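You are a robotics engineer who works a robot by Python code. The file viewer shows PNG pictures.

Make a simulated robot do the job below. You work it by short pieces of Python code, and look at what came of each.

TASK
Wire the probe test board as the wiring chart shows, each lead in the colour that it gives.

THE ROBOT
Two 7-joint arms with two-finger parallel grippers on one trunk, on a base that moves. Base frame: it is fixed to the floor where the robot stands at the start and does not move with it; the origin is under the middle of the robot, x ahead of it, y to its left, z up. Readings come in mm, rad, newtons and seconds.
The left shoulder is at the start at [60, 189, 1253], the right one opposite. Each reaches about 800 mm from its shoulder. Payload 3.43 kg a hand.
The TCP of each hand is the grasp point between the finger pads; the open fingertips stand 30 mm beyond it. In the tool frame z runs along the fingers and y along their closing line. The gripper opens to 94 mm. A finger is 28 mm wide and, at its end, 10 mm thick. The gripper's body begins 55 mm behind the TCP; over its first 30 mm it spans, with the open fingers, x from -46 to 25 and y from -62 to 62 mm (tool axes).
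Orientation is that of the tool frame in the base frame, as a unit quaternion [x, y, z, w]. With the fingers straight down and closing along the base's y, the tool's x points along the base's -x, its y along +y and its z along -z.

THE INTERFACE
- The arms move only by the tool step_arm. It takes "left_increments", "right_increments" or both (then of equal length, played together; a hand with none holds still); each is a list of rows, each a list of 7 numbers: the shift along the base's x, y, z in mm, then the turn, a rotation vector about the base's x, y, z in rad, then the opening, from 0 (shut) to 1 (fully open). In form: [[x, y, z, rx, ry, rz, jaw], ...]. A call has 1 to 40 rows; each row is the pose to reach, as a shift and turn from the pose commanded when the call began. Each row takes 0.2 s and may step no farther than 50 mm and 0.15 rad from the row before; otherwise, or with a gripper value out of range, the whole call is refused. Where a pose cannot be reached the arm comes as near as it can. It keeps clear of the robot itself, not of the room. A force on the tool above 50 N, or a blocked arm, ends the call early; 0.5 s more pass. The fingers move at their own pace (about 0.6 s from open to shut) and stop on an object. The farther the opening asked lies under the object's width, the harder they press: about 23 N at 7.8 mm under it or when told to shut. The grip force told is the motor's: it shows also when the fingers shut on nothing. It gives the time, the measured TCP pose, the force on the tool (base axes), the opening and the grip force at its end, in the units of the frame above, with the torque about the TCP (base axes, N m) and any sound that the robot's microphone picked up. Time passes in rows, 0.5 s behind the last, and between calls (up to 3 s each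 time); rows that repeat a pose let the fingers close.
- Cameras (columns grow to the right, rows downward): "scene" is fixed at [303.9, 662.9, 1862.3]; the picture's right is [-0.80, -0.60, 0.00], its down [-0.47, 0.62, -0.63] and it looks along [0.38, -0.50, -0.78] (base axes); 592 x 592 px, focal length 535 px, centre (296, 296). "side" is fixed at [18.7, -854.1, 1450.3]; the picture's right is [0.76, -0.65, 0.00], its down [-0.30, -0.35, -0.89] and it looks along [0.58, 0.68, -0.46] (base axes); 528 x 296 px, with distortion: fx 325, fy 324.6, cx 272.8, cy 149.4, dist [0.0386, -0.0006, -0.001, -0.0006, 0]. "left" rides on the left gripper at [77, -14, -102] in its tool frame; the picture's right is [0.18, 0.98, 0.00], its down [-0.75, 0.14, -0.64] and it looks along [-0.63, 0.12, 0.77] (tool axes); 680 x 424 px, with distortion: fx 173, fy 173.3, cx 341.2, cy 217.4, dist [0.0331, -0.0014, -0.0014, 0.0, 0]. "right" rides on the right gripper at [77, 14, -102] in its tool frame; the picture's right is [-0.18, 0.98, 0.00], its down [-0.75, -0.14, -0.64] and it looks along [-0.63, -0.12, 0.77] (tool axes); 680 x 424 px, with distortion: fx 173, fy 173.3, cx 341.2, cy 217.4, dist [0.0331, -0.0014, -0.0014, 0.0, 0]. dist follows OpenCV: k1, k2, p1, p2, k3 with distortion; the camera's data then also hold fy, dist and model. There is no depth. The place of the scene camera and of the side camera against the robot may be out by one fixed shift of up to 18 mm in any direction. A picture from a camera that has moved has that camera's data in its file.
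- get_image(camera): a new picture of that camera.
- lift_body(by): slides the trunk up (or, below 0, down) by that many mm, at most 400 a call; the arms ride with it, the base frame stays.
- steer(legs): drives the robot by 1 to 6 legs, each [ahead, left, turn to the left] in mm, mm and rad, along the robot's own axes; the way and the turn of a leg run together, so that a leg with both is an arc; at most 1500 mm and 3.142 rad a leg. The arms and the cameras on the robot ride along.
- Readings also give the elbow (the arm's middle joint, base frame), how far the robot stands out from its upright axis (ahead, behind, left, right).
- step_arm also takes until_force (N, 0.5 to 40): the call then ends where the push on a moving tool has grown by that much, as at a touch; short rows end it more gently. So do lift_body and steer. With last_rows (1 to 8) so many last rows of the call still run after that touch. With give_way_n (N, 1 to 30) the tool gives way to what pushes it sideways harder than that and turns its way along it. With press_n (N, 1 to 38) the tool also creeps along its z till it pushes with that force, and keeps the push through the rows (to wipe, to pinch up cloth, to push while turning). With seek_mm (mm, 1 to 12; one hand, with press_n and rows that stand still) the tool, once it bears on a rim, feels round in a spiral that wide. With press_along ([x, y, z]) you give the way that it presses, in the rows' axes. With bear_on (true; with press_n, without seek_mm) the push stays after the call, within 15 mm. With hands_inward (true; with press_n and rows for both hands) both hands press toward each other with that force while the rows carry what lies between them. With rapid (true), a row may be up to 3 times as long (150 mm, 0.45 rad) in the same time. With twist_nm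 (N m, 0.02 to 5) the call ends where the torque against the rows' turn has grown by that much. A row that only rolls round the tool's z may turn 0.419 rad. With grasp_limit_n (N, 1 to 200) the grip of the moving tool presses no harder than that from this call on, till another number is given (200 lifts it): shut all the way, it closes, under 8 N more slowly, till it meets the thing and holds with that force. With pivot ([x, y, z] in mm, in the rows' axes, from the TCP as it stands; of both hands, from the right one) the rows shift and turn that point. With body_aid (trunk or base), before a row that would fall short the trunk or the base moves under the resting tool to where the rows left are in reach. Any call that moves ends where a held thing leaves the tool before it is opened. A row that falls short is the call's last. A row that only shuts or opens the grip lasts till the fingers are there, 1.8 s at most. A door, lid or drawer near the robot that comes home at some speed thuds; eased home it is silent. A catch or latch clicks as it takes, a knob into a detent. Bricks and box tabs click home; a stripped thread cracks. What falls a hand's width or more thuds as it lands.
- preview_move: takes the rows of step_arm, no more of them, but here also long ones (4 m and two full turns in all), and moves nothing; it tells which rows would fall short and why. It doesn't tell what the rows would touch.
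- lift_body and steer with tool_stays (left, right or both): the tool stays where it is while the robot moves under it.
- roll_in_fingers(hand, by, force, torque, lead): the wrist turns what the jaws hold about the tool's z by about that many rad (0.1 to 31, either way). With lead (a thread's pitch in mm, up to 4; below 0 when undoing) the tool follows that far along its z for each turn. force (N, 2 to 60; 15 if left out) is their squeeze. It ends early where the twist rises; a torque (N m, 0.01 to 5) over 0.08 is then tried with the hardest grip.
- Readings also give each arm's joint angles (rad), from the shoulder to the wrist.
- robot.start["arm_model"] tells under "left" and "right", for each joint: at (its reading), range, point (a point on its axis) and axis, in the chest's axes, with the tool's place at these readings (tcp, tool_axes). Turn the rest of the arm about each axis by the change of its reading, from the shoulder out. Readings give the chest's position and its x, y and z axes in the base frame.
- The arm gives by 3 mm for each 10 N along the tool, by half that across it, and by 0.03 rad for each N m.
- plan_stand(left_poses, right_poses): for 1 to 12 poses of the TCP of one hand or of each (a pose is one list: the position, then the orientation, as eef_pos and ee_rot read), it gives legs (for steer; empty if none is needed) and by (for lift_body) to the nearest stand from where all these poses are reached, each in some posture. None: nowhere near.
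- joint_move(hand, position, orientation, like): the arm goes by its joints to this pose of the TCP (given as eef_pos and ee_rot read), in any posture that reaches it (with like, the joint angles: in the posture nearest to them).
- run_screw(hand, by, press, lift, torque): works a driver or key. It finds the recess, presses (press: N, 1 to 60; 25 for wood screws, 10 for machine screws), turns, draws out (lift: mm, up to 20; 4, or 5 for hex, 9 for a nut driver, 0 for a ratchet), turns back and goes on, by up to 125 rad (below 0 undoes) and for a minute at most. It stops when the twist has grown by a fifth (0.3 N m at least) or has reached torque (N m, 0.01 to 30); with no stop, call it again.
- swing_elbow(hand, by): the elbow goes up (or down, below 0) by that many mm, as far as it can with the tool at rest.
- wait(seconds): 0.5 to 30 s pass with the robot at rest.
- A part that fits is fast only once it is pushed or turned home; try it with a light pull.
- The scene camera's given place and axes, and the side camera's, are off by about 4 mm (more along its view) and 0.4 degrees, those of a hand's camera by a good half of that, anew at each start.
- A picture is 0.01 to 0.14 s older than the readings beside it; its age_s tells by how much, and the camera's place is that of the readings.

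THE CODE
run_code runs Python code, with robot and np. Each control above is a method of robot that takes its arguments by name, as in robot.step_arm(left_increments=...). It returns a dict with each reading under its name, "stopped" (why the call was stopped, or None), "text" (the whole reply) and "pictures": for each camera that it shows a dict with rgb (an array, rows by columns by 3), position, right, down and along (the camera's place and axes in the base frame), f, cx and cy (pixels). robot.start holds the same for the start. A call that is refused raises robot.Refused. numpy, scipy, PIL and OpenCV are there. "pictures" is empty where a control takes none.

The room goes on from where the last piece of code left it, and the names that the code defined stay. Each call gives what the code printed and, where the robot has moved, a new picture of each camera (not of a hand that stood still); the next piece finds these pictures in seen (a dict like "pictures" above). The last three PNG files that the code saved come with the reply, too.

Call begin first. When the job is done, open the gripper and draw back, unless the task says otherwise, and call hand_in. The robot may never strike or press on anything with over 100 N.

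Request:
begin()

```text
The code runs in /workdir/runs/start0.
time_s: 0.0
left_eef_pos: [259.1, 361.8, 1202.8]
left_ee_rot: [0.0, 1.0, 0.0, -0.001]
left_ft_force: [0.6, 0.4, -1.0]
left_ft_torque: [-0.02, -0.02, 0.0]
left_gripper_width: 93.8
left_gripper_force: 0.1
left_joint angles: [0.717, 0.016, 0.019, 2.299, 0.0, 0.808, -0.717]
left_elbow: [92.0, 215.1, 1569.9]
right_eef_pos: [309.7, -161.8, 1241.9]
right_ee_rot: [-0.001, 1.0, 0.0, 0.0]
right_ft_force: [0.5, 0.2, 0.0]
right_ft_torque: [0.01, 0.03, -0.02]
right_gripper_width: 93.9
right_gripper_force: 0.0
right_joint angles: [-0.106, 0.009, -0.178, 2.349, 0.0, 0.96, 0.106]
right_elbow: [71.8, -187.2, 1576.6]
trunk travel left (down, up): [-825.0, 165.0]
robot x, y, heading: [-0.7, -1.5, -0.001]
stands out: [356.0, 230.0, 424.0, 260.0]
chest position: [1.1, 0.4, 1252.2]
chest axes: [[1.0, 0.0, -0.0004], [0.0, 1.0, -0.0004], [0.0004, 0.0004, 1.0]]
at 0 s; pictures: scene, right, left, side
```

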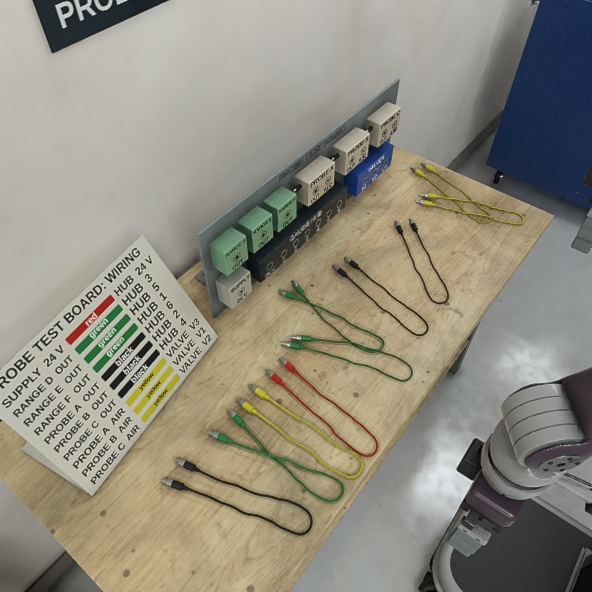

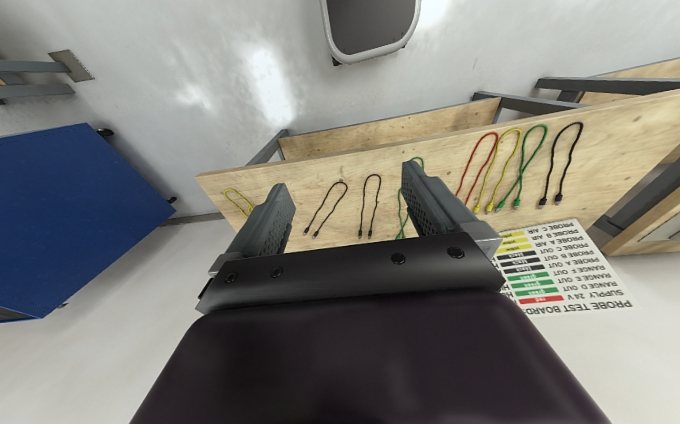

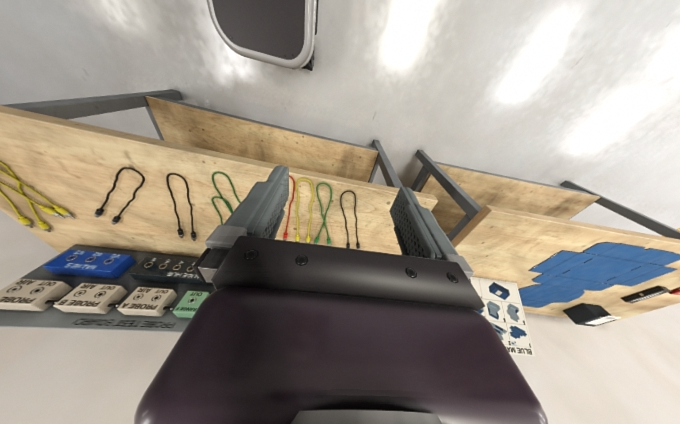

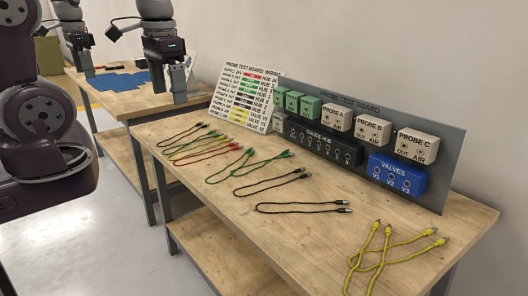

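```python
from PIL import Image
import cv2, pprint
S=robot.start
for k,v in S.items():
    if k not in('pictures','text'): print(k, v)
for c,p in S['pictures'].items():
    print(c,{k:v for k,v in p.items() if k!='rgb'})
def crop(p,box,s,name):
    im=Image.fromarray(p['rgb'] if isinstance(p,dict) else p).crop(box)
    im=im.resize((int(im.width*s),int(im.height*s)),Image.BICUBIC); im.save(name)
crop(S['pictures']['scene'],(0,220,240,510),4,'a.png')
crop(S['pictures']['scene'],(180,60,440,330),4,'b.png')
crop(S['pictures']['side'],(190,50,490,230),4,'c.png')
```

```text
stopped None
time_s 0.0
left_eef_pos [259.1, 361.8, 1202.8]
left_ee_rot [0.0, 1.0, 0.0, -0.001]
left_ft_force [0.6, 0.4, -1.0]
left_ft_torque [-0.02, -0.02, 0.0]
left_gripper_width 93.8
left_gripper_force 0.1
left_joint angles [0.717, 0.016, 0.019, 2.299, 0.0, 0.808, -0.717]
left_elbow [92.0, 215.1, 1569.9]
right_eef_pos [309.7, -161.8, 1241.9]
right_ee_rot [-0.001, 1.0, 0.0, 0.0]
right_ft_force [0.5, 0.2, 0.0]
right_ft_torque [0.01, 0.03, -0.02]
right_gripper_width 93.9
right_gripper_force 0.0
right_joint angles [-0.106, 0.009, -0.178, 2.349, 0.0, 0.96, 0.106]
right_elbow [71.8, -187.2, 1576.6]
trunk travel left (down, up) [-825.0, 165.0]
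robot x, y, heading [-0.7, -1.5, -0.001]
stands out [356.0, 230.0, 424.0, 260.0]
chest position [1.1, 0.4, 1252.2]
chest axes [[1.0, 0.0, -0.0004], [0.0, 1.0, -0.0004], [0.0004, 0.0004, 1.0]]
arm_model {'left': {'at': [0.71681, 0.01501, 0.01955, 2.29912, -0.00017, 0.80756, -0.71663], 'range': [[-2.25147, 2.25147], [-0.31416, 2.70526], [-0.45379, 1.65806], [0.03491, 2.56563], [-2.86234, 2.86234], [-2.00713, 0.95993], [-3.00197, 3.00197]], 'point': [[59.5, 188.3, -99.5], [59.5, 188.3, 0.5], [61.2, 189.8, 159.2], [91.4, 216.1, 316.7], [156.7, 273.0, 282.0], [256.9, 360.4, 155.0], [257.0, 360.4, 85.0]], 'axis': [[-0.0004, -0.0004, 1.0], [-0.6569, 0.754, 0.0], [-0.6569, 0.754, 0.0], [-0.6569, 0.754, 0.0], [-0.5452, -0.4751, 0.6907], [-0.6569, 0.754, 0.0001], [-0.0005, -0.0006, 1.0]], 'slides': [False, False, False, False, False, False, False], 'tcp': [257.0, 360.5, -50.0], 'tool_axes': [[-1.0, 0.0, -0.0005], [0.0, 1.0, 0.0006], [0.0005, 0.0006, -1.0]]}, 'right': {'at': [-0.10681, 0.00873, -0.17785, 2.34974, 0.0, 0.95993, 0.10681], 'range': [[-2.25147, 2.25147], [-0.31416, 2.70526], [-0.45379, 1.65806], [0.03491, 2.56563], [-2.86234, 2.86234], [-2.00713, 0.95993], [-3.00197, 3.00197]], 'point': [[59.5, -189.3, -99.7], [59.5, -189.4, 0.3], [60.8, -189.3, 159.1], [68.1, -188.6, 321.4], [158.4, -178.9, 300.3], [308.4, -162.7, 195.1], [308.5, -162.7, 125.1]], 'axis': [[0.0004, 0.0004, -1.0], [-0.1066, 0.9943, 0.0004], [-0.1066, 0.9943, 0.0004], [-0.1066, 0.9943, 0.0004], [0.8154, 0.0876, -0.5723], [-0.1066, 0.9943, 0.0003], [0.0015, 0.0005, -1.0]], 'slides': [False, False, False, False, False, False, False], 'tcp': [308.7, -162.6, -9.9], 'tool_axes': [[-1.0, -0.0001, -0.0015], [-0.0001, 1.0, 0.0005], [0.0015, 0.0005, -1.0]]}}
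scene {'position': array([ 303.9,  662.9, 1862.3]), 'right': array([-0.7965, -0.6047,  0.    ]), 'down': array([-0.4703,  0.6195, -0.6285]), 'along': array([ 0.38  , -0.5006, -0.7778]), 'f': 535.1, 'cx': 296.0, 'cy': 296.0, 'age_s': 0.109}
right {'position': array([ 232.1, -148.1, 1344.8]), 'right': array([ 1.837e-01,  9.830e-01, -8.000e-04]), 'down': array([ 0.7534, -0.1403,  0.6424]), 'along': array([ 0.6313, -0.1186, -0.7664]), 'f': 173.0, 'cx': 341.2, 'cy': 217.4, 'fy': 173.3, 'dist': array([ 0.0331, -0.0014, -0.0014,  0.    ,  0.    ]), 'model': 'radial', 'age_s': 0.047}
left {'position': array([ 180.1,  346.6, 1304. ]), 'right': array([-1.833e-01,  9.831e-01, -1.000e-04]), 'down': array([0.754 , 0.1406, 0.6416]), 'along': array([ 0.6307,  0.1175, -0.7671]), 'f': 173.0, 'cx': 341.2, 'cy': 217.4, 'fy': 173.3, 'dist': array([ 0.0331, -0.0014, -0.0014,  0.    ,  0.    ]), 'model': 'radial', 'age_s': 0.017}
side {'position': array([  18.7, -854.1, 1450.3]), 'right': array([ 0.7597, -0.6503,  0.    ]), 'down': array([-0.2962, -0.346 , -0.8903]), 'along': array([ 0.5789,  0.6763, -0.4555]), 'f': 325.0, 'cx': 272.8, 'cy': 149.4, 'fy': 324.6, 'dist': array([ 0.0386, -0.0006, -0.001 , -0.0006,  0.    ]), 'model': 'radial', 'age_s': 0.128}
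at 0 s; pictures: a.png, b.png, c.png
```

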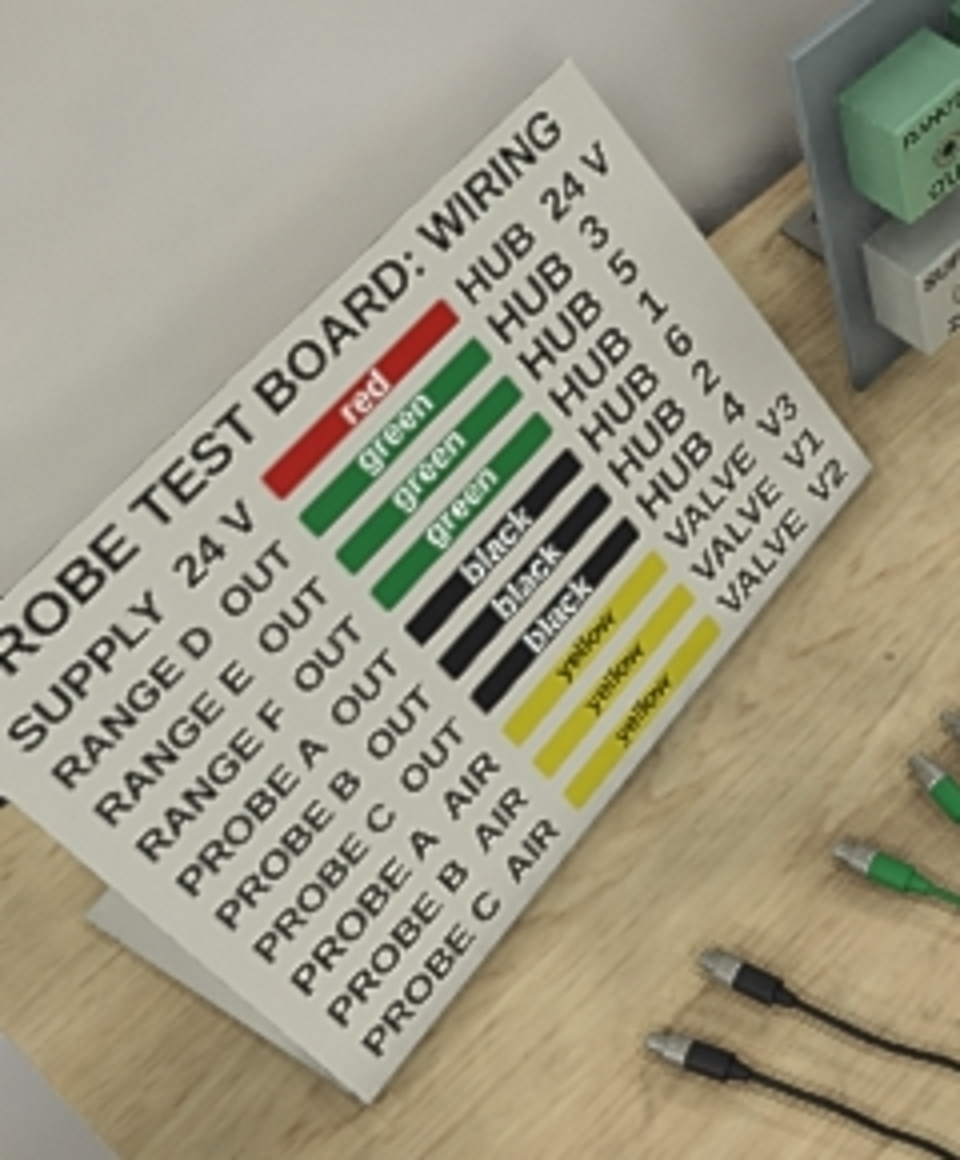

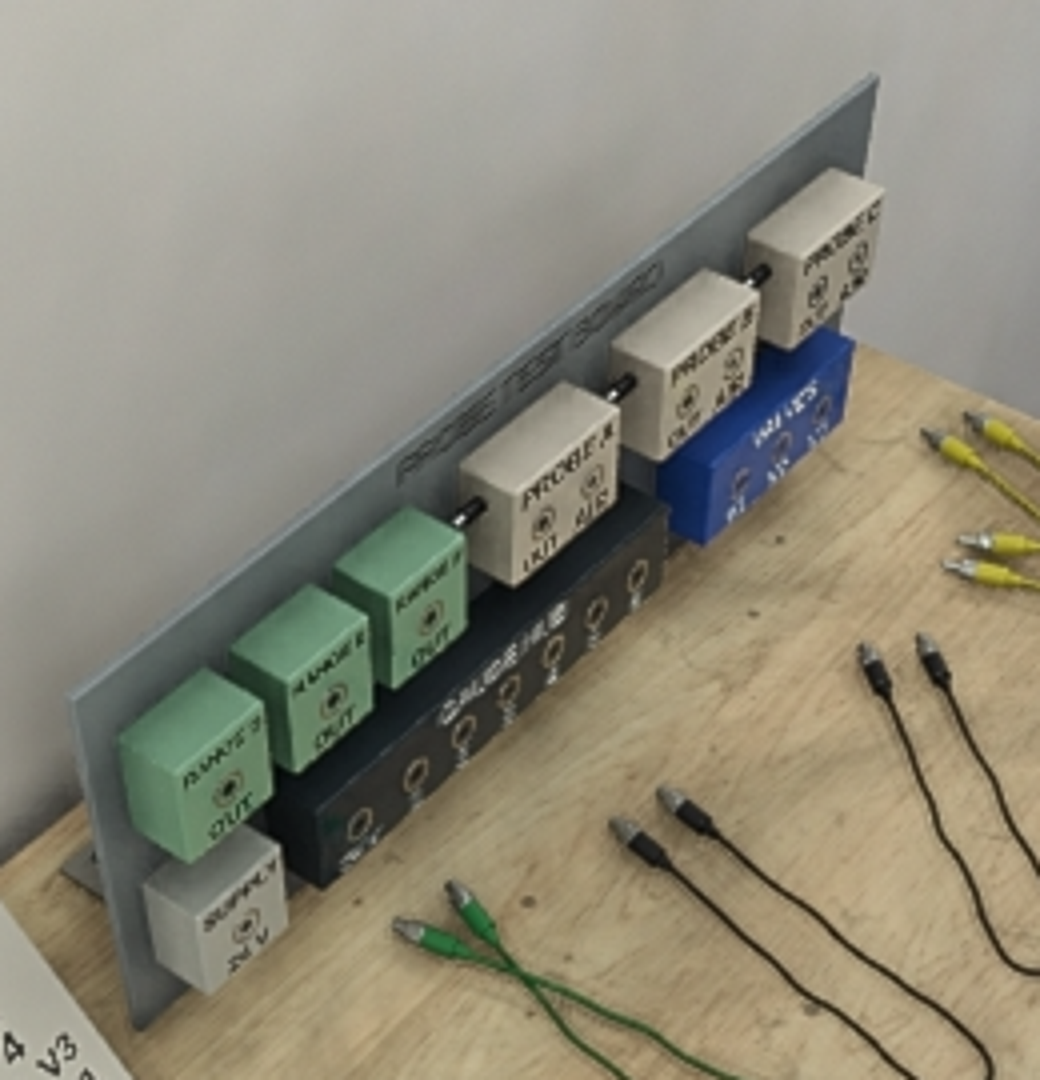

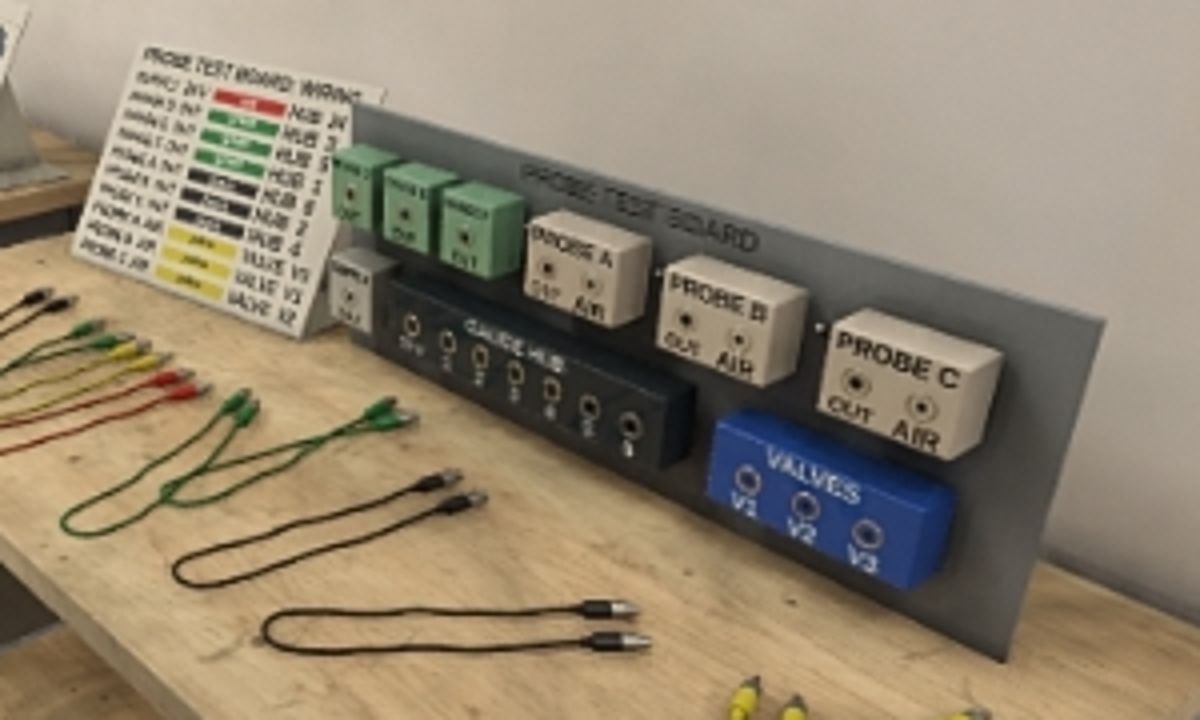

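```python
from scipy.spatial.transform import Rotation as Rot
from PIL import ImageDraw
np.set_printoptions(precision=2,suppress=True,linewidth=160)
def Kof(p): return np.array([[p['f'],0,p['cx']],[0,p.get('fy',p['f']),p['cy']],[0,0,1.]])
def Rof(p): return np.array([p['right'],p['down'],p['along']]).T
def ray(p,u,v):
    d=np.array(p.get('dist',np.zeros(5)),float)
    x=cv2.undistortPointsIter(np.array([[[u,v]]],float),Kof(p),d,None,None,(3,100,1e-9))[0,0]
    r=Rof(p)@np.array([x[0],x[1],1]); return np.array(p['position'],float), r/np.linalg.norm(r)
def proj(p,X):
    X=np.atleast_2d(np.array(X,float)); Xc=(X-p['position'])@Rof(p)
    d=np.array(p.get('dist',np.zeros(5)),float)
    return cv2.projectPoints(Xc,np.zeros(3),np.zeros(3),Kof(p),d)[0][:,0].squeeze()
def tri(obs):
    A=np.zeros((3,3));b=np.zeros(3);rs=[]
    for p,u,v in obs:
        o,r=ray(p,u,v);M=np.eye(3)-np.outer(r,r);A+=M;b+=M@o;rs.append((o,M))
    X=np.linalg.solve(A,b); return X,[round(float(np.linalg.norm(M@(X-o))),1) for o,M in rs]
def onplane(p,u,v,ax,val):
    o,r=ray(p,u,v); return o+r*(val-o[ax])/r[ax]
P0=S['pictures']
sc,sd=P0['scene'],P0['side']
def b(u,v): return (sc,180+u/4-.5,60+v/4-.5)
def c(u,v): return (sd,190+u/4-.5,50+v/4-.5)
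pairs={'D':((228,788),(351,193)),'E':((334,702),(404,214)),'F':((431,617),(465,237)),'Ao':((542,522),(548,268)),'Aa':((592,483),(591,285)),'Bo':((687,400),(685,319)),'Ba':((733,363),(738,340)),'Co':((818,291),(856,382)),'Ca':((858,258),(921,408)),
'S':((246,928),(350,297)),'H24':((360,823),(412,325)),'H1':((416,775),(448,342)),'H2':((463,732),(480,357)),'H3':((509,690),(515,373)),'H4':((553,651),(551,390)),'H5':((596,613),(589,407)),'H6':((638,576),(629,425)),'V1':((741,481),(748,480)),'V2':((782,445),(805,506)),'V3':((822,412),(867,535)),
'TL':((73,695),(355,102)),'TR':((876,75),(1104,320)),
'k1':((866,645),(650,641)),'k2':((922,636),(637,609)),'k3':((617,822),(460,473)),'k4':((664,791),(486,496))}
for k,(a_,b_) in pairs.items(): print(k,*tri([b(*a_),c(*b_)]))
crop(sc,(140,260,440,560),4,'a.png')
crop(sc,(380,130,560,320),5,'b.png')
crop(sd,(120,100,460,296),4,'c.png')
```

```text
D [ 876.1   117.75 1028.52] [1.3, 1.3]
E [ 872.18   33.76 1028.68] [1.4, 1.4]
F [ 870.83  -51.98 1029.08] [2.0, 2.0]
Ao [ 868.56 -156.76 1029.57] [2.2, 2.2]
Aa [ 867.11 -206.13 1028.41] [1.6, 1.6]
Bo [ 864.   -305.48 1030.73] [2.3, 2.3]
Ba [ 862.29 -356.15 1030.04] [2.2, 2.2]
Co [ 859.95 -455.8  1031.15] [1.7, 1.7]
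Ca [ 858.68 -505.62 1030.2 ] [1.9, 1.9]
S [875.62 117.97 912.22] [1.1, 1.1]
H24 [872.38  17.37 914.57] [1.9, 1.9]
H1 [871.26 -34.97 913.56] [1.3, 1.3]
H2 [869.77 -80.54 914.18] [1.7, 1.7]
H3 [ 868.74 -127.07  914.53] [1.9, 1.9]
H4 [ 867.45 -172.69  914.42] [1.9, 1.9]
H5 [ 865.91 -218.2   915.07] [1.7, 1.7]
H6 [ 864.12 -263.75  915.88] [1.6, 1.6]
V1 [ 861.16 -385.18  916.99] [2.6, 2.6]
V2 [ 860.06 -436.32  916.76] [2.2, 2.2]
V3 [ 858.87 -487.85  915.4 ] [1.3, 1.3]
TL [ 925.9   167.99 1105.73] [2.2, 2.2]
TR [ 905.47 -585.65 1109.98] [1.8, 1.8]
k1 [ 747.64 -391.57  819.4 ] [6.0, 6.0]
k2 [ 713.97 -391.23  858.58] [3.2, 3.2]
k3 [ 788.38 -136.57  838.66] [0.2, 0.2]
k4 [ 779.71 -178.59  836.94] [0.8, 0.8]
at 0 s; pictures: a.png, b.png, c.png
```

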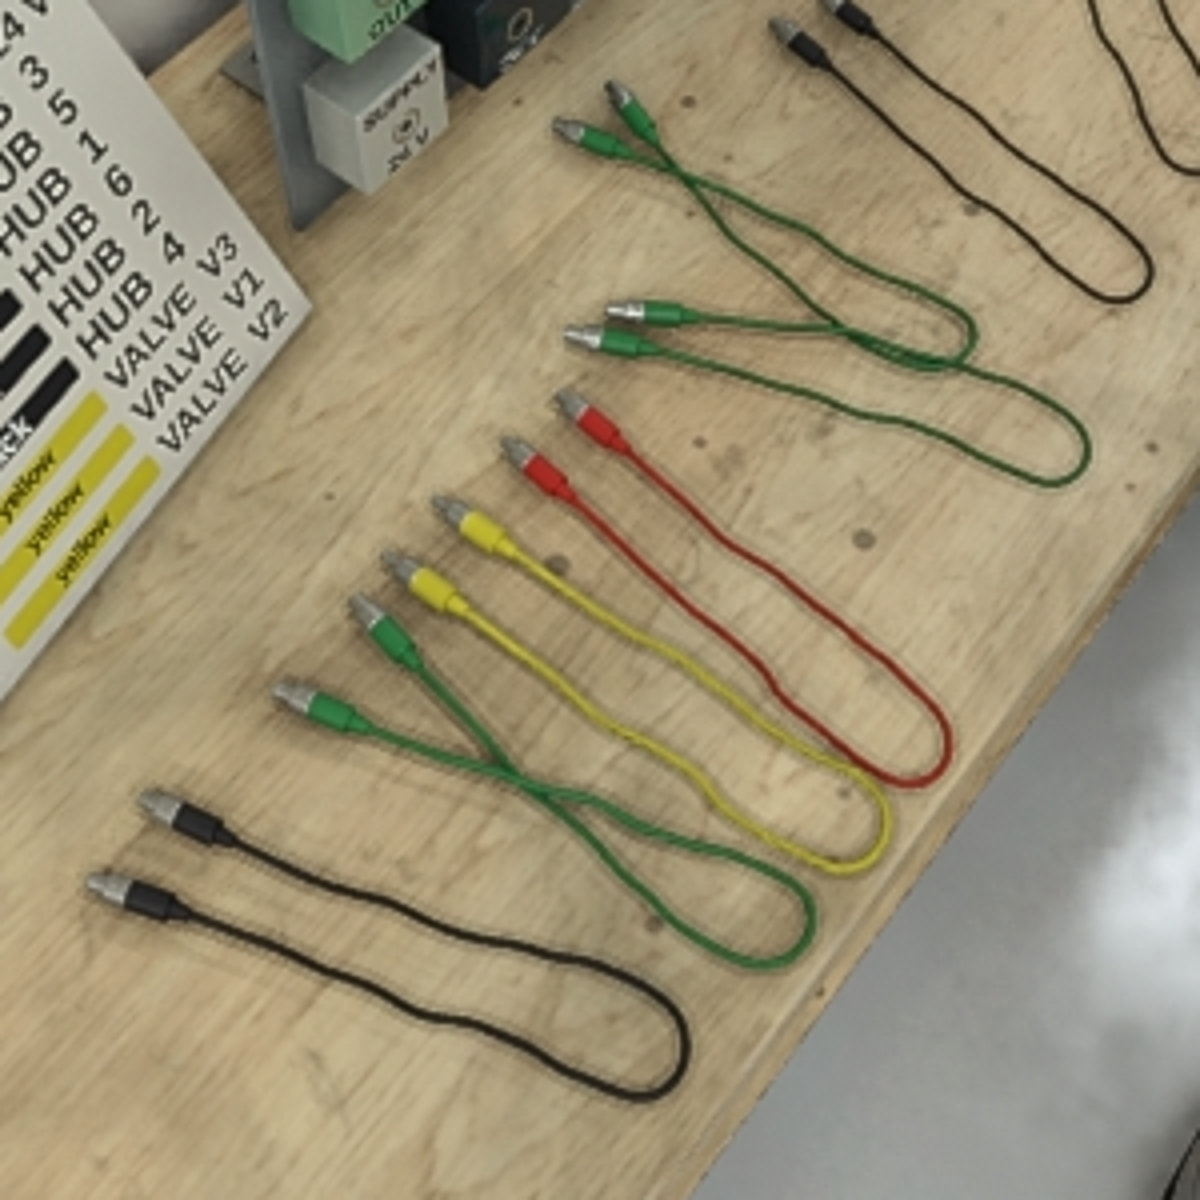

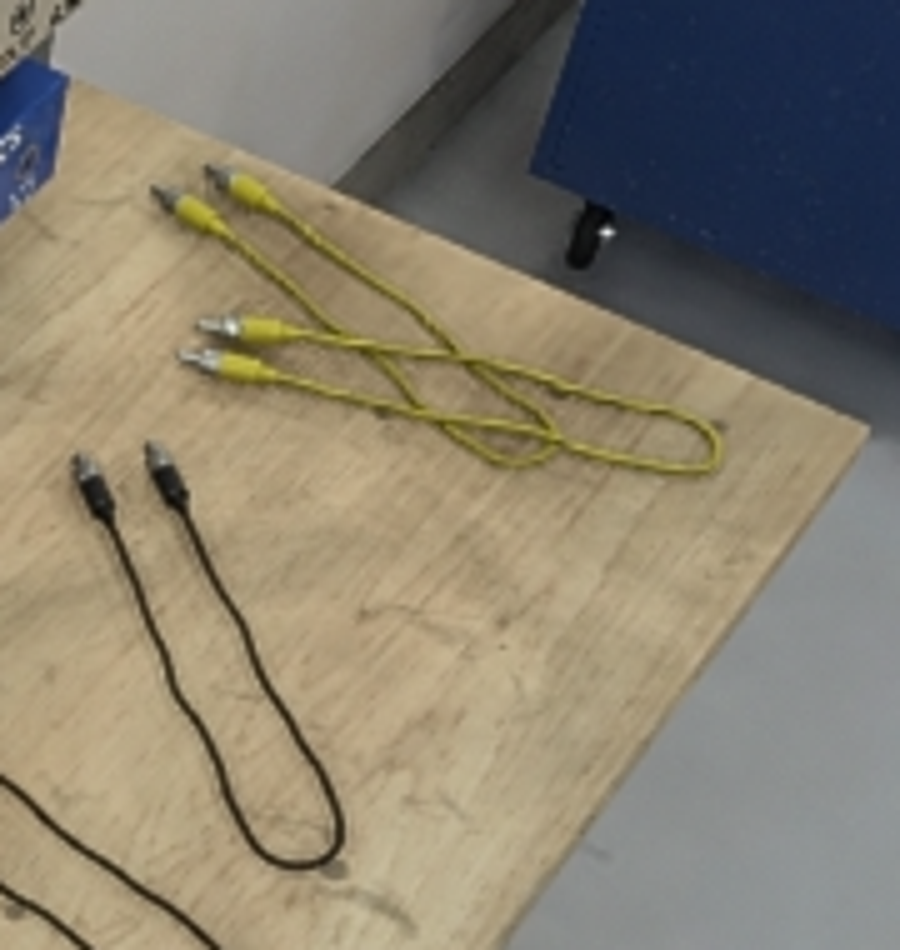

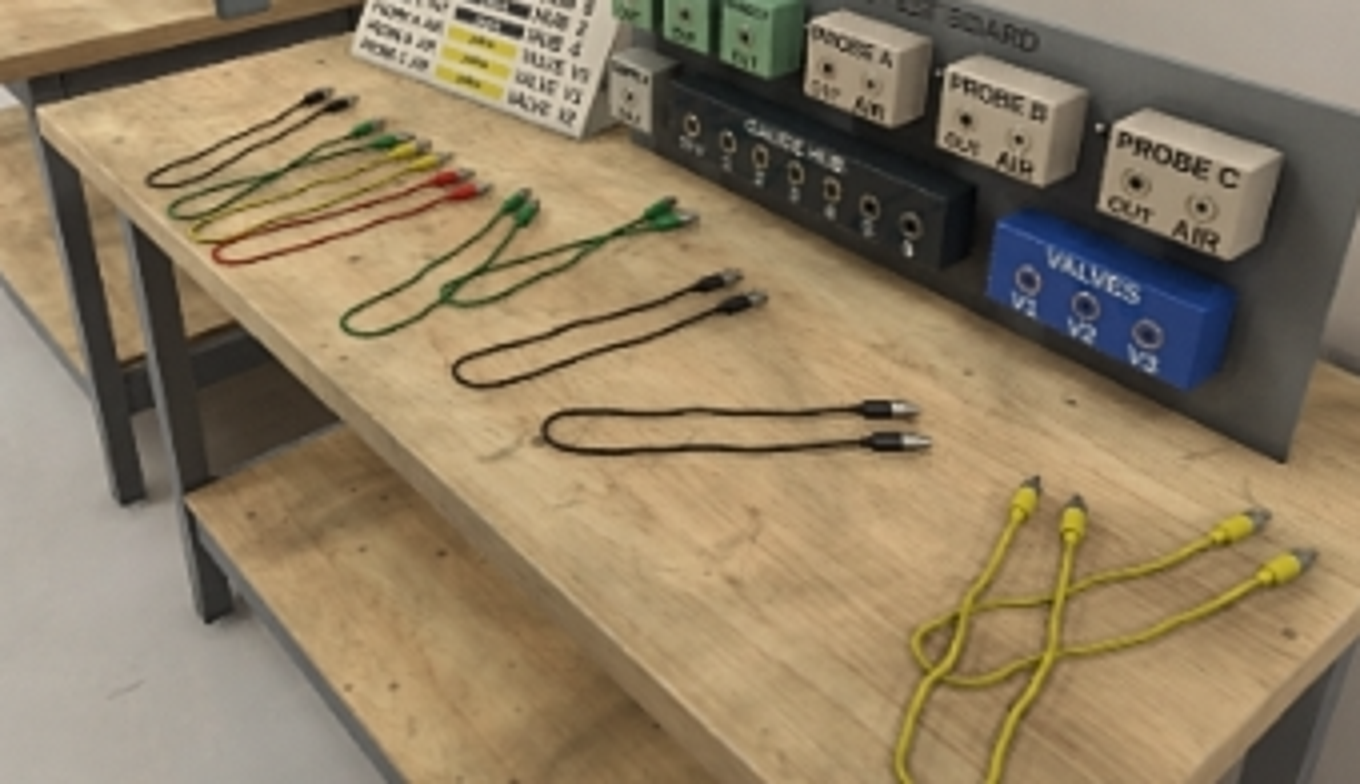

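```python
def a_(u,v): return (sc,140+u/4-.5,260+v/4-.5)
def b_(u,v): return (sc,380+u/5-.5,130+v/5-.5)
def c_(u,v): return (sd,120+u/4-.5,100+v/4-.5)
print(tri([a_(556,398),c_(491,189)]),tri([b_(152,190),c_(1270,515)]),tri([b_(207,168),c_(1317,555)]),tri([b_(180,357),c_(1036,479)]))
pl={'k1a':(a_(88,880),a_(188,912)),'k1b':(a_(140,797),a_(232,838)),'g1a':(a_(275,688),a_(367,725)),'g1b':(a_(352,598),a_(418,666)),
'y1a':(a_(384,555),a_(467,608)),'y1b':(a_(435,500),a_(518,553)),'ra':(a_(503,440),a_(573,498)),'rb':(a_(556,394),a_(628,451)),
'g2a':(a_(566,334),a_(658,349)),'g2b':(a_(608,311),a_(696,317)),'g3a':(a_(555,124),a_(632,153)),'g3b':(a_(610,83),a_(655,140)),
'k2a':(b(612,819),b(668,866)),'k2b':(b(660,789),b(716,833)),'k3a':(b_(79,453),b_(109,524)),'k3b':(b_(151,442),b_(185,511)),
'y2a':(b_(178,356),b_(280,376)),'y2b':(b_(197,322),b_(298,333)),'y3a':(b_(152,189),b_(227,231)),'y3b':(b_(207,167),b_(277,208))}
PL0={}
for k,(t,e) in pl.items():
    T=onplane(*t,2,838);E=onplane(*e,2,838);d=T-E
    PL0[k]=(T,E)
    print(k,T,E,round(np.linalg.norm(d)),round(np.degrees(np.arctan2(d[1],d[0]))))
for uv in [(270,592),(553,215),(410,142),(101,592),(0,462),(0,415)]: print('edge',onplane(sc,*uv,2,830))
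# base front
for uv in [(370,55),(335,60),(410,35)]: print('base',onplane(P0['right'],*uv,2,250),onplane(P0['right'],*uv,2,100))
print(tri([(P0['right'],370,55),(P0['left'],275,60)]))
def Rtool(tilt,yaw=0):
    return Rot.from_euler('z',yaw,degrees=True)*Rot.from_euler('y',-tilt,degrees=True)*Rot.from_quat([0,1,0,0])
print(Rtool(35).as_matrix())
q=list(Rtool(35).as_quat())
print(robot.plan_stand(right_poses=[[830,-500,1045]+q,[830,-490,930]+q,[830,-170,930]+q,[700,-390,855]+q]))
```

```text
(array([726.4 , 170.03, 830.78]), [2.1, 2.1]) (array([ 832.19, -608.87,  837.11]), [0.6, 0.6]) (array([ 815.69, -647.59,  837.7 ]), [0.6, 0.6]) (array([ 742.1, -482.8,  837.8]), [1.3, 1.3])
k1a [735.89 522.49 838.  ] [686.64 504.41 838.  ] 52 20
k1b [745.58 478.04 838.  ] [695.   465.56 838.  ] 52 14
g1a [731.93 395.54 838.  ] [681.24 382.08 838.  ] 52 15
g1b [734.36 334.   838.  ] [681.64 342.2  838.  ] 53 -9
y1a [737.61 304.86 838.  ] [682.53 301.87 838.  ] 55 3
y1b [737.54 263.08 838.  ] [681.47 260.75 838.  ] 56 2
ra [732.02 211.57 838.  ] [678.65 216.82 838.  ] 54 -6
rb [727.24 170.34 838.  ] [672.64 175.3  838.  ] 55 -5
g2a [747.83 135.09 838.  ] [699.58 111.39 838.  ] 54 26
g2b [738.34 107.82 838.  ] [695.28  80.39 838.  ] 51 32
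g3a [850.03  16.31 838.  ] [798.06   5.82 838.  ] 53 11
g3b [843.23 -30.91 838.  ] [792.96 -10.95 838.  ] 54 -22
k2a [ 792.98 -137.45  838.  ] [ 741.71 -125.82  838.  ] 53 -13
k2b [ 783.09 -178.22  838.  ] [ 732.81 -167.87  838.  ] 51 -12
k3a [ 748.48 -379.3   838.  ] [ 706.88 -340.63  838.  ] 57 -43
k3b [ 721.04 -411.33  838.  ] [ 678.96 -374.44  838.  ] 56 -41
y2a [ 744.59 -483.94  838.  ] [ 689.75 -504.04  838.  ] 58 20
y2b [ 750.44 -516.8   838.  ] [ 699.06 -543.64  838.  ] 58 28
y3a [ 832.81 -609.33  838.  ] [ 776.8  -601.24  838.  ] 57 -8
y3b [ 816.6 -648.8  838. ] [ 763.26 -639.05  838.  ] 54 -10
edge [449.32 545.01 830.  ]
edge [ 407.7  -675.07  830.  ]
edge [ 901.68 -733.95  830.  ]
edge [680.06 720.18 830.  ]
edge [1019.89  690.58  830.  ]
edge [1109.44  631.03  830.  ]
base [212.84 -12.03 250.  ] [210.2    6.61 100.  ]
base [ 199.02 -171.92  250.  ] [ 194.49 -175.18  100.  ]
base [185.71 160.58 250.  ] [179.35 202.87 100.  ]
(array([211.34,   8.08,  89.36]), [1.3, 1.3])
[[-0.82  0.    0.57]
 [ 0.    1.    0.  ]
 [-0.57  0.   -0.82]]
{'stopped': None, 'text': 'legs: [[225.0, -150.0, 0.0]]\nby: -100.0', 'legs': [[225.0, -150.0, 0.0]], 'by': -100.0, 'pictures': {}}
at 0 s; pictures: scene, side
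```

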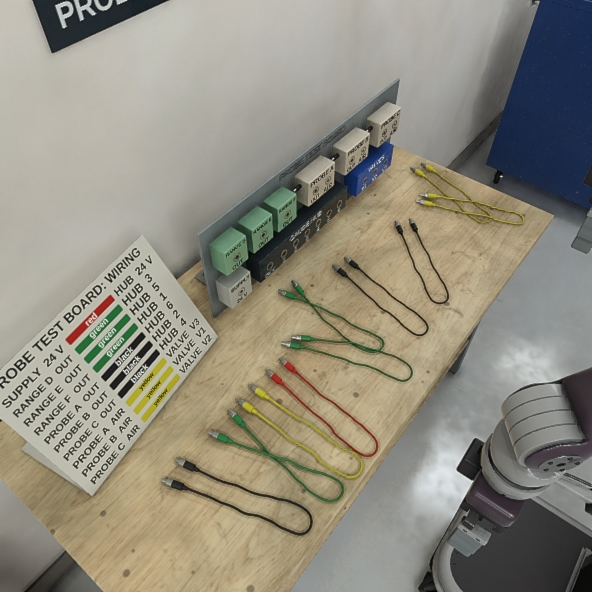

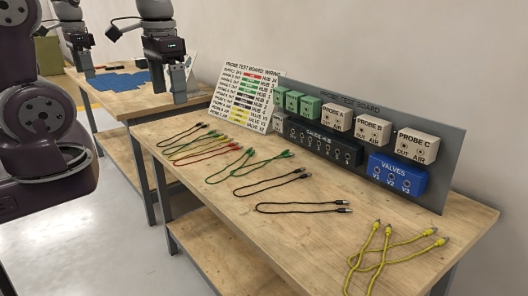

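```python
import time, pickle
ST={'r':S}
JAW={'left':1.0,'right':1.0}
def upd(r):
    if 'left_eef_pos' in r: ST['r']=r
    return r
def pose(h):
    r=ST['r']; return np.array(r[h+'_eef_pos'],float),Rot.from_quat(r[h+'_ee_rot'])
def rep(h,tag=''):
    r=ST['r'];p,R=pose(h);M=R.as_matrix()
    print(tag,h,'t',r['time_s'],'p',p,'z',M[:,2].round(3),'y',M[:,1].round(3),'F',r[h+'_ft_force'],'w',r[h+'_gripper_width'],'gf',r[h+'_gripper_force'],'stop',r['stopped'],[ (k,v) for k,v in r.items() if 'sound' in k or 'heard' in k])
def mkrows(h,wps,jaw=None,step=30,rstep=0.12,hold=0):
    p0,R0=pose(h); j=JAW[h] if jaw is None else jaw
    rows=[];pa,Ra=p0,R0
    for pb,Rb in wps:
        pb=pa if pb is None else np.array(pb,float); Rb=Ra if Rb is None else Rb
        dv=(Rb*Ra.inv()).as_rotvec()
        n=max(1,int(np.ceil(max(np.linalg.norm(pb-pa)/step,np.linalg.norm(dv)/rstep))))
        for i in range(1,n+1):
            s=i/n; p=pa+(pb-pa)*s; R=Rot.from_rotvec(dv*s)*Ra
            rows.append([float(x) for x in list(p-p0)+list((R*R0.inv()).as_rotvec())+[j]])
        pa,Ra=pb,Rb
    rows+= [rows[-1]]*hold
    return rows
def path(h,wps,jaw=None,step=30,rstep=0.12,hold=0,**kw):
    rows=mkrows(h,wps,jaw,step,rstep,hold)
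    assert len(rows)<=40,len(rows)
    r=upd(robot.step_arm(**{h+'_increments':rows},**kw))
    JAW[h]=rows[-1][6]
    if r['stopped']: print('STOPPED',r['stopped'])
    return r
def go(h,p=None,R=None,**kw): return path(h,[(p,R)],**kw)
def prev(h,wps):
    return robot.preview_move(**{h+'_increments':mkrows(h,wps,step=45)})['text']
def img(cam):
    return robot.get_image(camera=cam)['pictures'][cam]
r=upd(robot.steer(legs=[[150,0,0]]));print(r['text'])
print(prev('right',[([680,-200,1080],Rtool(45))]))
```

```text
time_s: 2.0
left_eef_pos: [405.1, 359.6, 1202.3]
left_ee_rot: [0.001, 1.0, 0.0, -0.002]
left_ft_force: [0.0, 0.5, -0.1]
left_ft_torque: [-0.03, 0.0, 0.01]
left_gripper_width: 93.8
left_gripper_force: 0.0
left_joint angles: [0.716, 0.016, 0.019, 2.299, 0.0, 0.808, -0.716]
left_elbow: [238.9, 215.5, 1565.7]
right_eef_pos: [455.6, -162.1, 1242.0]
right_ee_rot: [0.0, 1.0, 0.0, 0.0]
right_ft_force: [-1.0, -0.6, 0.8]
right_ft_torque: [0.01, -0.01, -0.01]
right_gripper_width: 93.9
right_gripper_force: 0.2
right_joint angles: [-0.106, 0.009, -0.178, 2.349, 0.0, 0.96, 0.108]
right_elbow: [214.4, -188.9, 1574.8]
trunk travel left (down, up): [-825.0, 165.0]
robot x, y, heading: [146.5, -0.9, 0.0]
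stands out: [356.0, 247.0, 423.0, 261.0]
chest position: [147.5, 1.3, 1252.2]
chest axes: [[1.0, -0.0017, -0.0002], [0.0017, 1.0, -0.0004], [0.0002, 0.0004, 1.0]]
every row is in reach
at 2 s; pictures: scene, right, left, side
```

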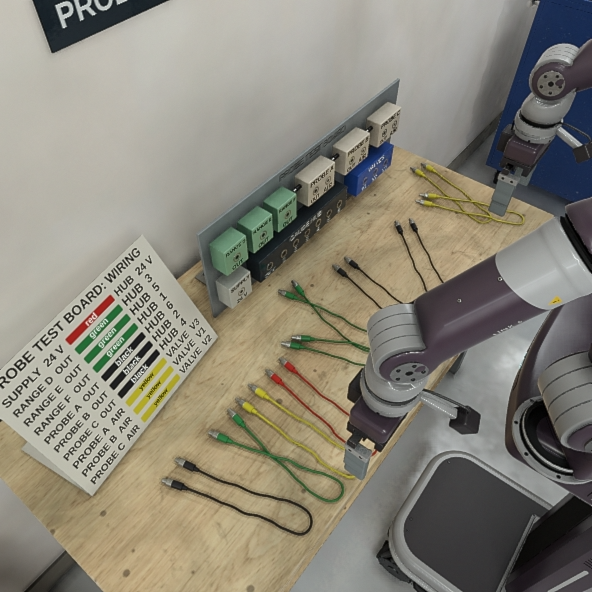

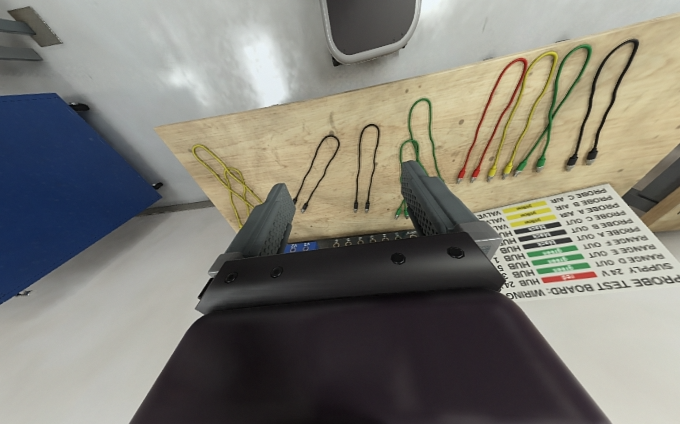

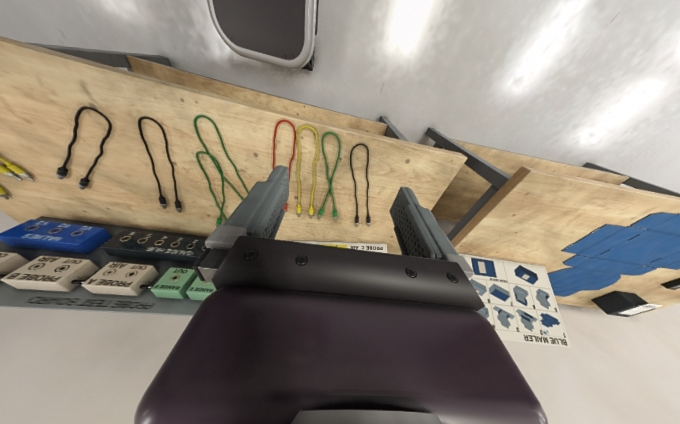

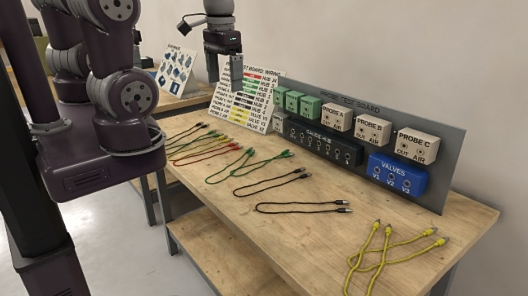

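```python
VIEWS=[]
def snap(h,tag=''):
    p=img(h); p=dict(p); p['tcp'],p['Rt']=pose(h); p['hand']=h; p['tag']=tag; p['w']=ST['r'][h+'_gripper_width']; VIEWS.append(p); return p
def show(p,box=None,s=2,name='a.png',marks=None,rot=True):
    if box is None: box=(0,0,p['rgb'].shape[1],p['rgb'].shape[0])
    im=Image.fromarray(p['rgb']).crop(box); im=im.resize((int(im.width*s),int(im.height*s)),Image.BICUBIC)
    if marks is not None:
        d=ImageDraw.Draw(im)
        for u,v in np.atleast_2d(marks):
            x,y=(u+.5-box[0])*s,(v+.5-box[1])*s; d.ellipse((x-2,y-2,x+2,y+2),fill=(255,0,255))
    if rot: im=im.rotate(180)
    if name: im.save(name)
    return im
go('right',[700,-200,1080],Rtool(40),hold=2);rep('right')
go('right',[780,-200,980],Rtool(40),hold=2);rep('right')
p=snap('right');show(p)
print(ST['r']['text'])
```

```text
right t 4.7 p [ 698.7 -198.4 1083.5] z [ 0.64 -0.   -0.77] y [0. 1. 0.] F [-0.2, -0.5, 0.2] w 93.9 gf 0.0 stop None []
 right t 7.2 p [ 781.7 -202.5  978.5] z [ 0.64 -0.   -0.77] y [0. 1. 0.] F [0.3, -0.4, -0.7] w 93.9 gf 0.0 stop None []
time_s: 7.2
left_eef_pos: [405.6, 360.7, 1201.8]
left_ee_rot: [0.001, 1.0, 0.0, -0.002]
left_ft_force: [-1.0, 1.1, -0.4]
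left_mean force: [-0.04, -0.12, 0.12]
left_ft_torque: [0.0, 0.02, -0.02]
left_gripper_width: 93.8
left_gripper_force: 0.1
left_joint angles: [0.717, 0.012, 0.019, 2.3, 0.0, 0.808, -0.719]
left_elbow: [240.3, 214.3, 1568.6]
right_eef_pos: [781.7, -202.5, 978.5]
right_ee_rot: [0.001, 0.94, 0.0, 0.342]
right_ft_force: [0.3, -0.4, -0.7]
right_mean force: [0.22, -0.01, -0.35]
right_ft_torque: [-0.01, -0.03, -0.01]
right_gripper_width: 93.9
right_gripper_force: 0.0
right_joint angles: [0.026, 1.052, 0.089, 1.56, -0.065, -0.257, 0.044]
right_elbow: [502.7, -196.2, 1368.5]
right joints allow a turn about the tool's z of: [2.967, -2.967]
trunk travel left (down, up): [-825.0, 165.0]
robot x, y, heading: [146.3, -0.9, 0.0]
stands out: [666.0, 247.0, 423.0, 262.0]
chest position: [147.8, -0.2, 1252.8]
chest axes: [[1.0, -0.0017, -0.0016], [0.0017, 1.0, -0.0003], [0.0016, 0.0003, 1.0]]
at 7 s; pictures: scene, right, side, a.png
```

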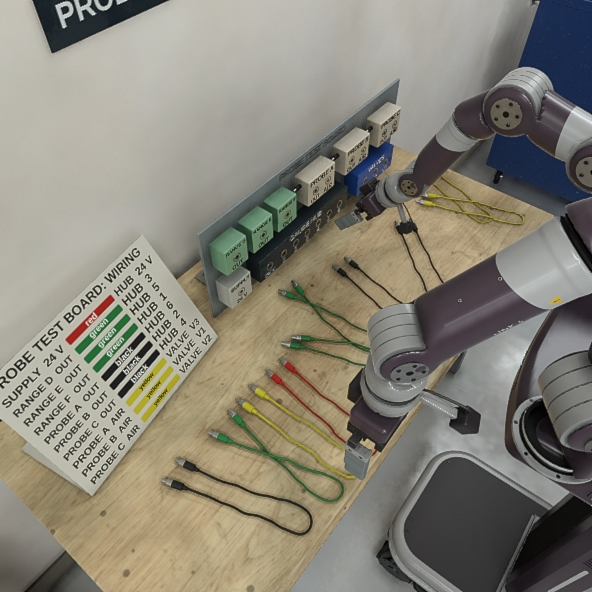

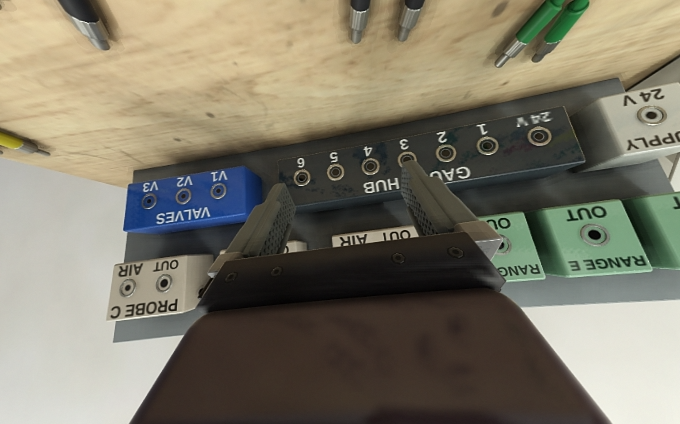

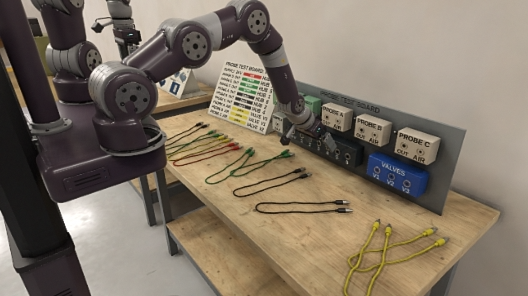

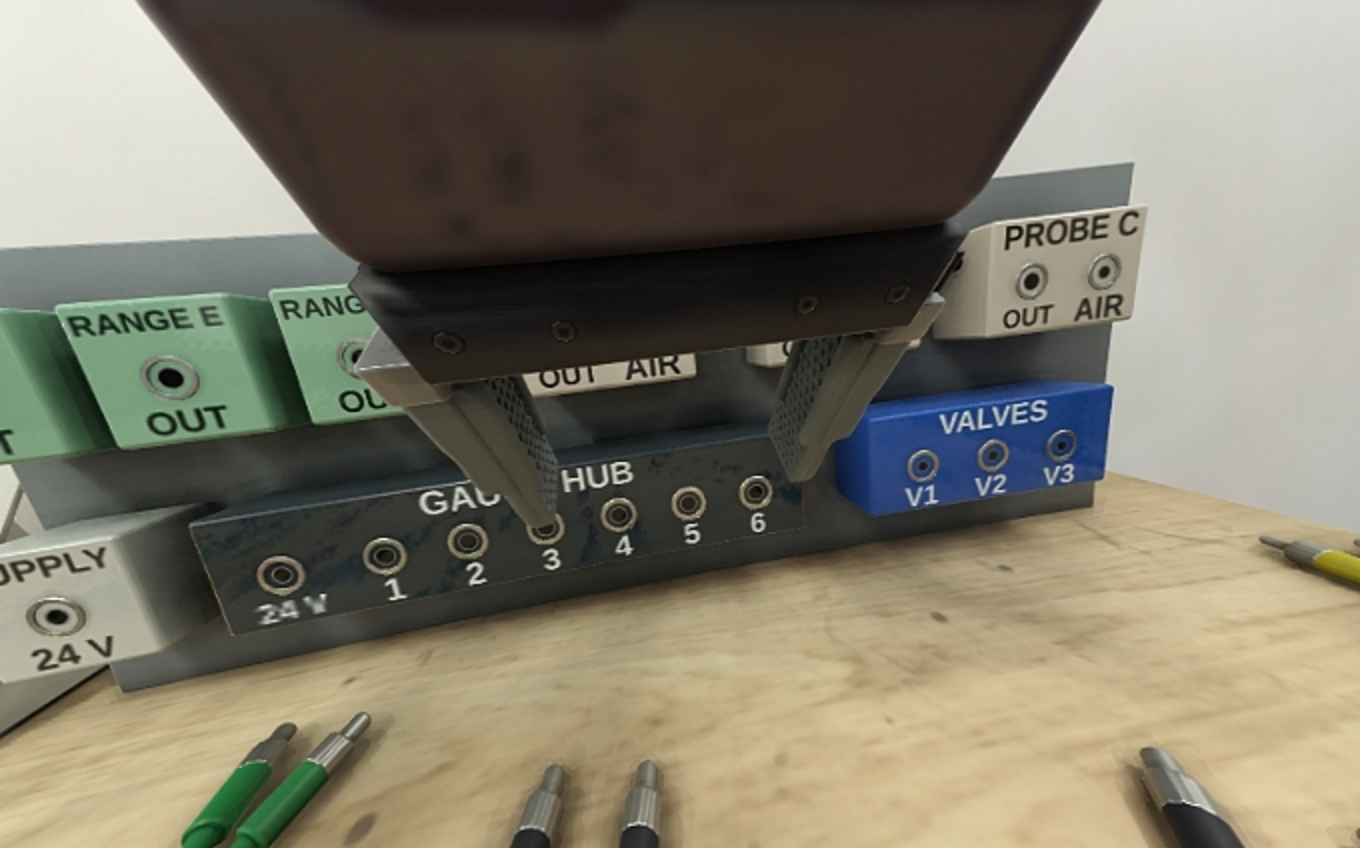

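```python
CMD={}
def sync(h): CMD[h]=pose(h)
def wait(s=0.5): return upd(robot.wait(seconds=s))
wait(1.0); sync('left'); sync('right'); rep('right')
def mkrows(h,wps,jaw=None,step=30,rstep=0.12,hold=0):
    p0,R0=CMD[h]; j=JAW[h] if jaw is None else jaw
    rows=[];pa,Ra=p0,R0
    for pb,Rb in wps:
        pb=pa if pb is None else np.array(pb,float); Rb=Ra if Rb is None else Rb
        dv=(Rb*Ra.inv()).as_rotvec()
        n=max(1,int(np.ceil(max(np.linalg.norm(pb-pa)/step,np.linalg.norm(dv)/rstep))))
        for i in range(1,n+1):
            s=i/n; p=pa+(pb-pa)*s; R=Rot.from_rotvec(dv*s)*Ra
            rows.append([float(x) for x in list(p-p0)+list((R*R0.inv()).as_rotvec())+[j]])
        pa,Ra=pb,Rb
    rows+= [rows[-1]]*hold
    return rows
def path(h,wps,jaw=None,step=30,rstep=0.12,hold=0,**kw):
    rows=mkrows(h,wps,jaw,step,rstep,hold)
    assert len(rows)<=40,len(rows)
    r=upd(robot.step_arm(**{h+'_increments':rows},**kw))
    JAW[h]=rows[-1][6]
    p0,R0=CMD[h]; CMD[h]=(p0+np.array(rows[-1][:3]),Rot.from_rotvec(rows[-1][3:6])*R0)
    if r['stopped']: print('STOPPED',r['stopped']); sync(h)
    elif 'press_n' in kw: sync(h)
    else:
        e=np.linalg.norm(pose(h)[0]-CMD[h][0])
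        if e>8: print('OFF by',e,pose(h)[0],CMD[h][0])
    return r
VIEWS.clear()
for pos,t,yw in [([780,-200,980],40,0),([790,-330,960],50,0),([790,-450,960],45,-15),([780,-450,1080],40,0),([790,-300,1080],45,15),([790,-180,1080],40,-15),([780,-40,1080],40,0),([770,60,1070],45,15),([770,50,970],40,15),([790,-80,950],50,0)]:
    go('right',pos,Rtool(t,yw),step=25); wait(1.0); rep('right'); snap('right')
def sheet(ims,cols,name):
    w,h=ims[0].size; rows=(len(ims)+cols-1)//cols
    o=Image.new('RGB',(w*cols,h*rows))
    for i,im in enumerate(ims): o.paste(im,((i%cols)*w,(i//cols)*h))
    o.save(name)
sheet([show(v,s=1,name=None) for v in VIEWS[:6]],2,'a.png')
sheet([show(v,s=1,name=None) for v in VIEWS[6:]],2,'b.png')
```

```text
right t 8.2 p [ 781.6 -202.1  978.6] z [ 0.64 -0.   -0.77] y [0. 1. 0.] F [0.5, -1.3, 0.2] w 93.9 gf 0.1 stop None []
 right t 9.7 p [ 779.7 -198.3  979.5] z [ 0.64 -0.   -0.77] y [0. 1. 0.] F [0.2, 1.0, 0.3] w 93.9 gf 0.0 stop None []
 right t 13.0 p [ 791.7 -329.7  958. ] z [ 0.77  0.   -0.64] y [-0.01  1.   -0.  ] F [-1.2, -0.2, -0.6] w 93.9 gf 0.0 stop None []
 right t 15.6 p [ 791.5 -448.7  958.2] z [ 0.68 -0.19 -0.71] y [ 0.26  0.96 -0.  ] F [0.6, -0.4, 0.1] w 93.9 gf 0.0 stop None []
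 right t 18.0 p [ 778.3 -448.3 1078.2] z [ 0.64 -0.   -0.77] y [ 0.  1. -0.] F [0.3, -0.3, -0.3] w 93.9 gf 0.0 stop None []
 right t 20.9 p [ 788.8 -298.9 1079.6] z [ 0.68  0.18 -0.71] y [-0.26  0.97 -0.01] F [-0.2, -1.2, -0.2] w 93.9 gf 0.1 stop None []
 right t 24.2 p [ 791.5 -181.  1077.1] z [ 0.62 -0.16 -0.77] y [ 0.25  0.97 -0.  ] F [-0.4, 0.1, -0.7] w 93.9 gf 0.0 stop None []
 right t 27.4 p [ 779.1  -39.4 1076.3] z [ 0.65  0.   -0.77] y [0. 1. 0.] F [-0.9, -0.3, 0.1] w 93.9 gf 0.1 stop None []
 right t 30.1 p [ 771.4   61.1 1069. ] z [ 0.68  0.18 -0.71] y [-0.26  0.97 -0.  ] F [0.6, 0.3, -0.9] w 93.9 gf 0.1 stop None []
 right t 32.5 p [769.1  50.2 970. ] z [ 0.62  0.16 -0.77] y [-0.26  0.97 -0.01] F [-0.2, 0.1, -0.1] w 93.9 gf 0.1 stop None []
 right t 35.6 p [791.7 -80.  948.1] z [ 0.77  0.01 -0.64] y [-0.01  1.   -0.  ] F [1.0, 0.5, 0.3] w 93.9 gf 0.0 stop None []
at 36 s; pictures: scene, right, side, a.png, b.png
```

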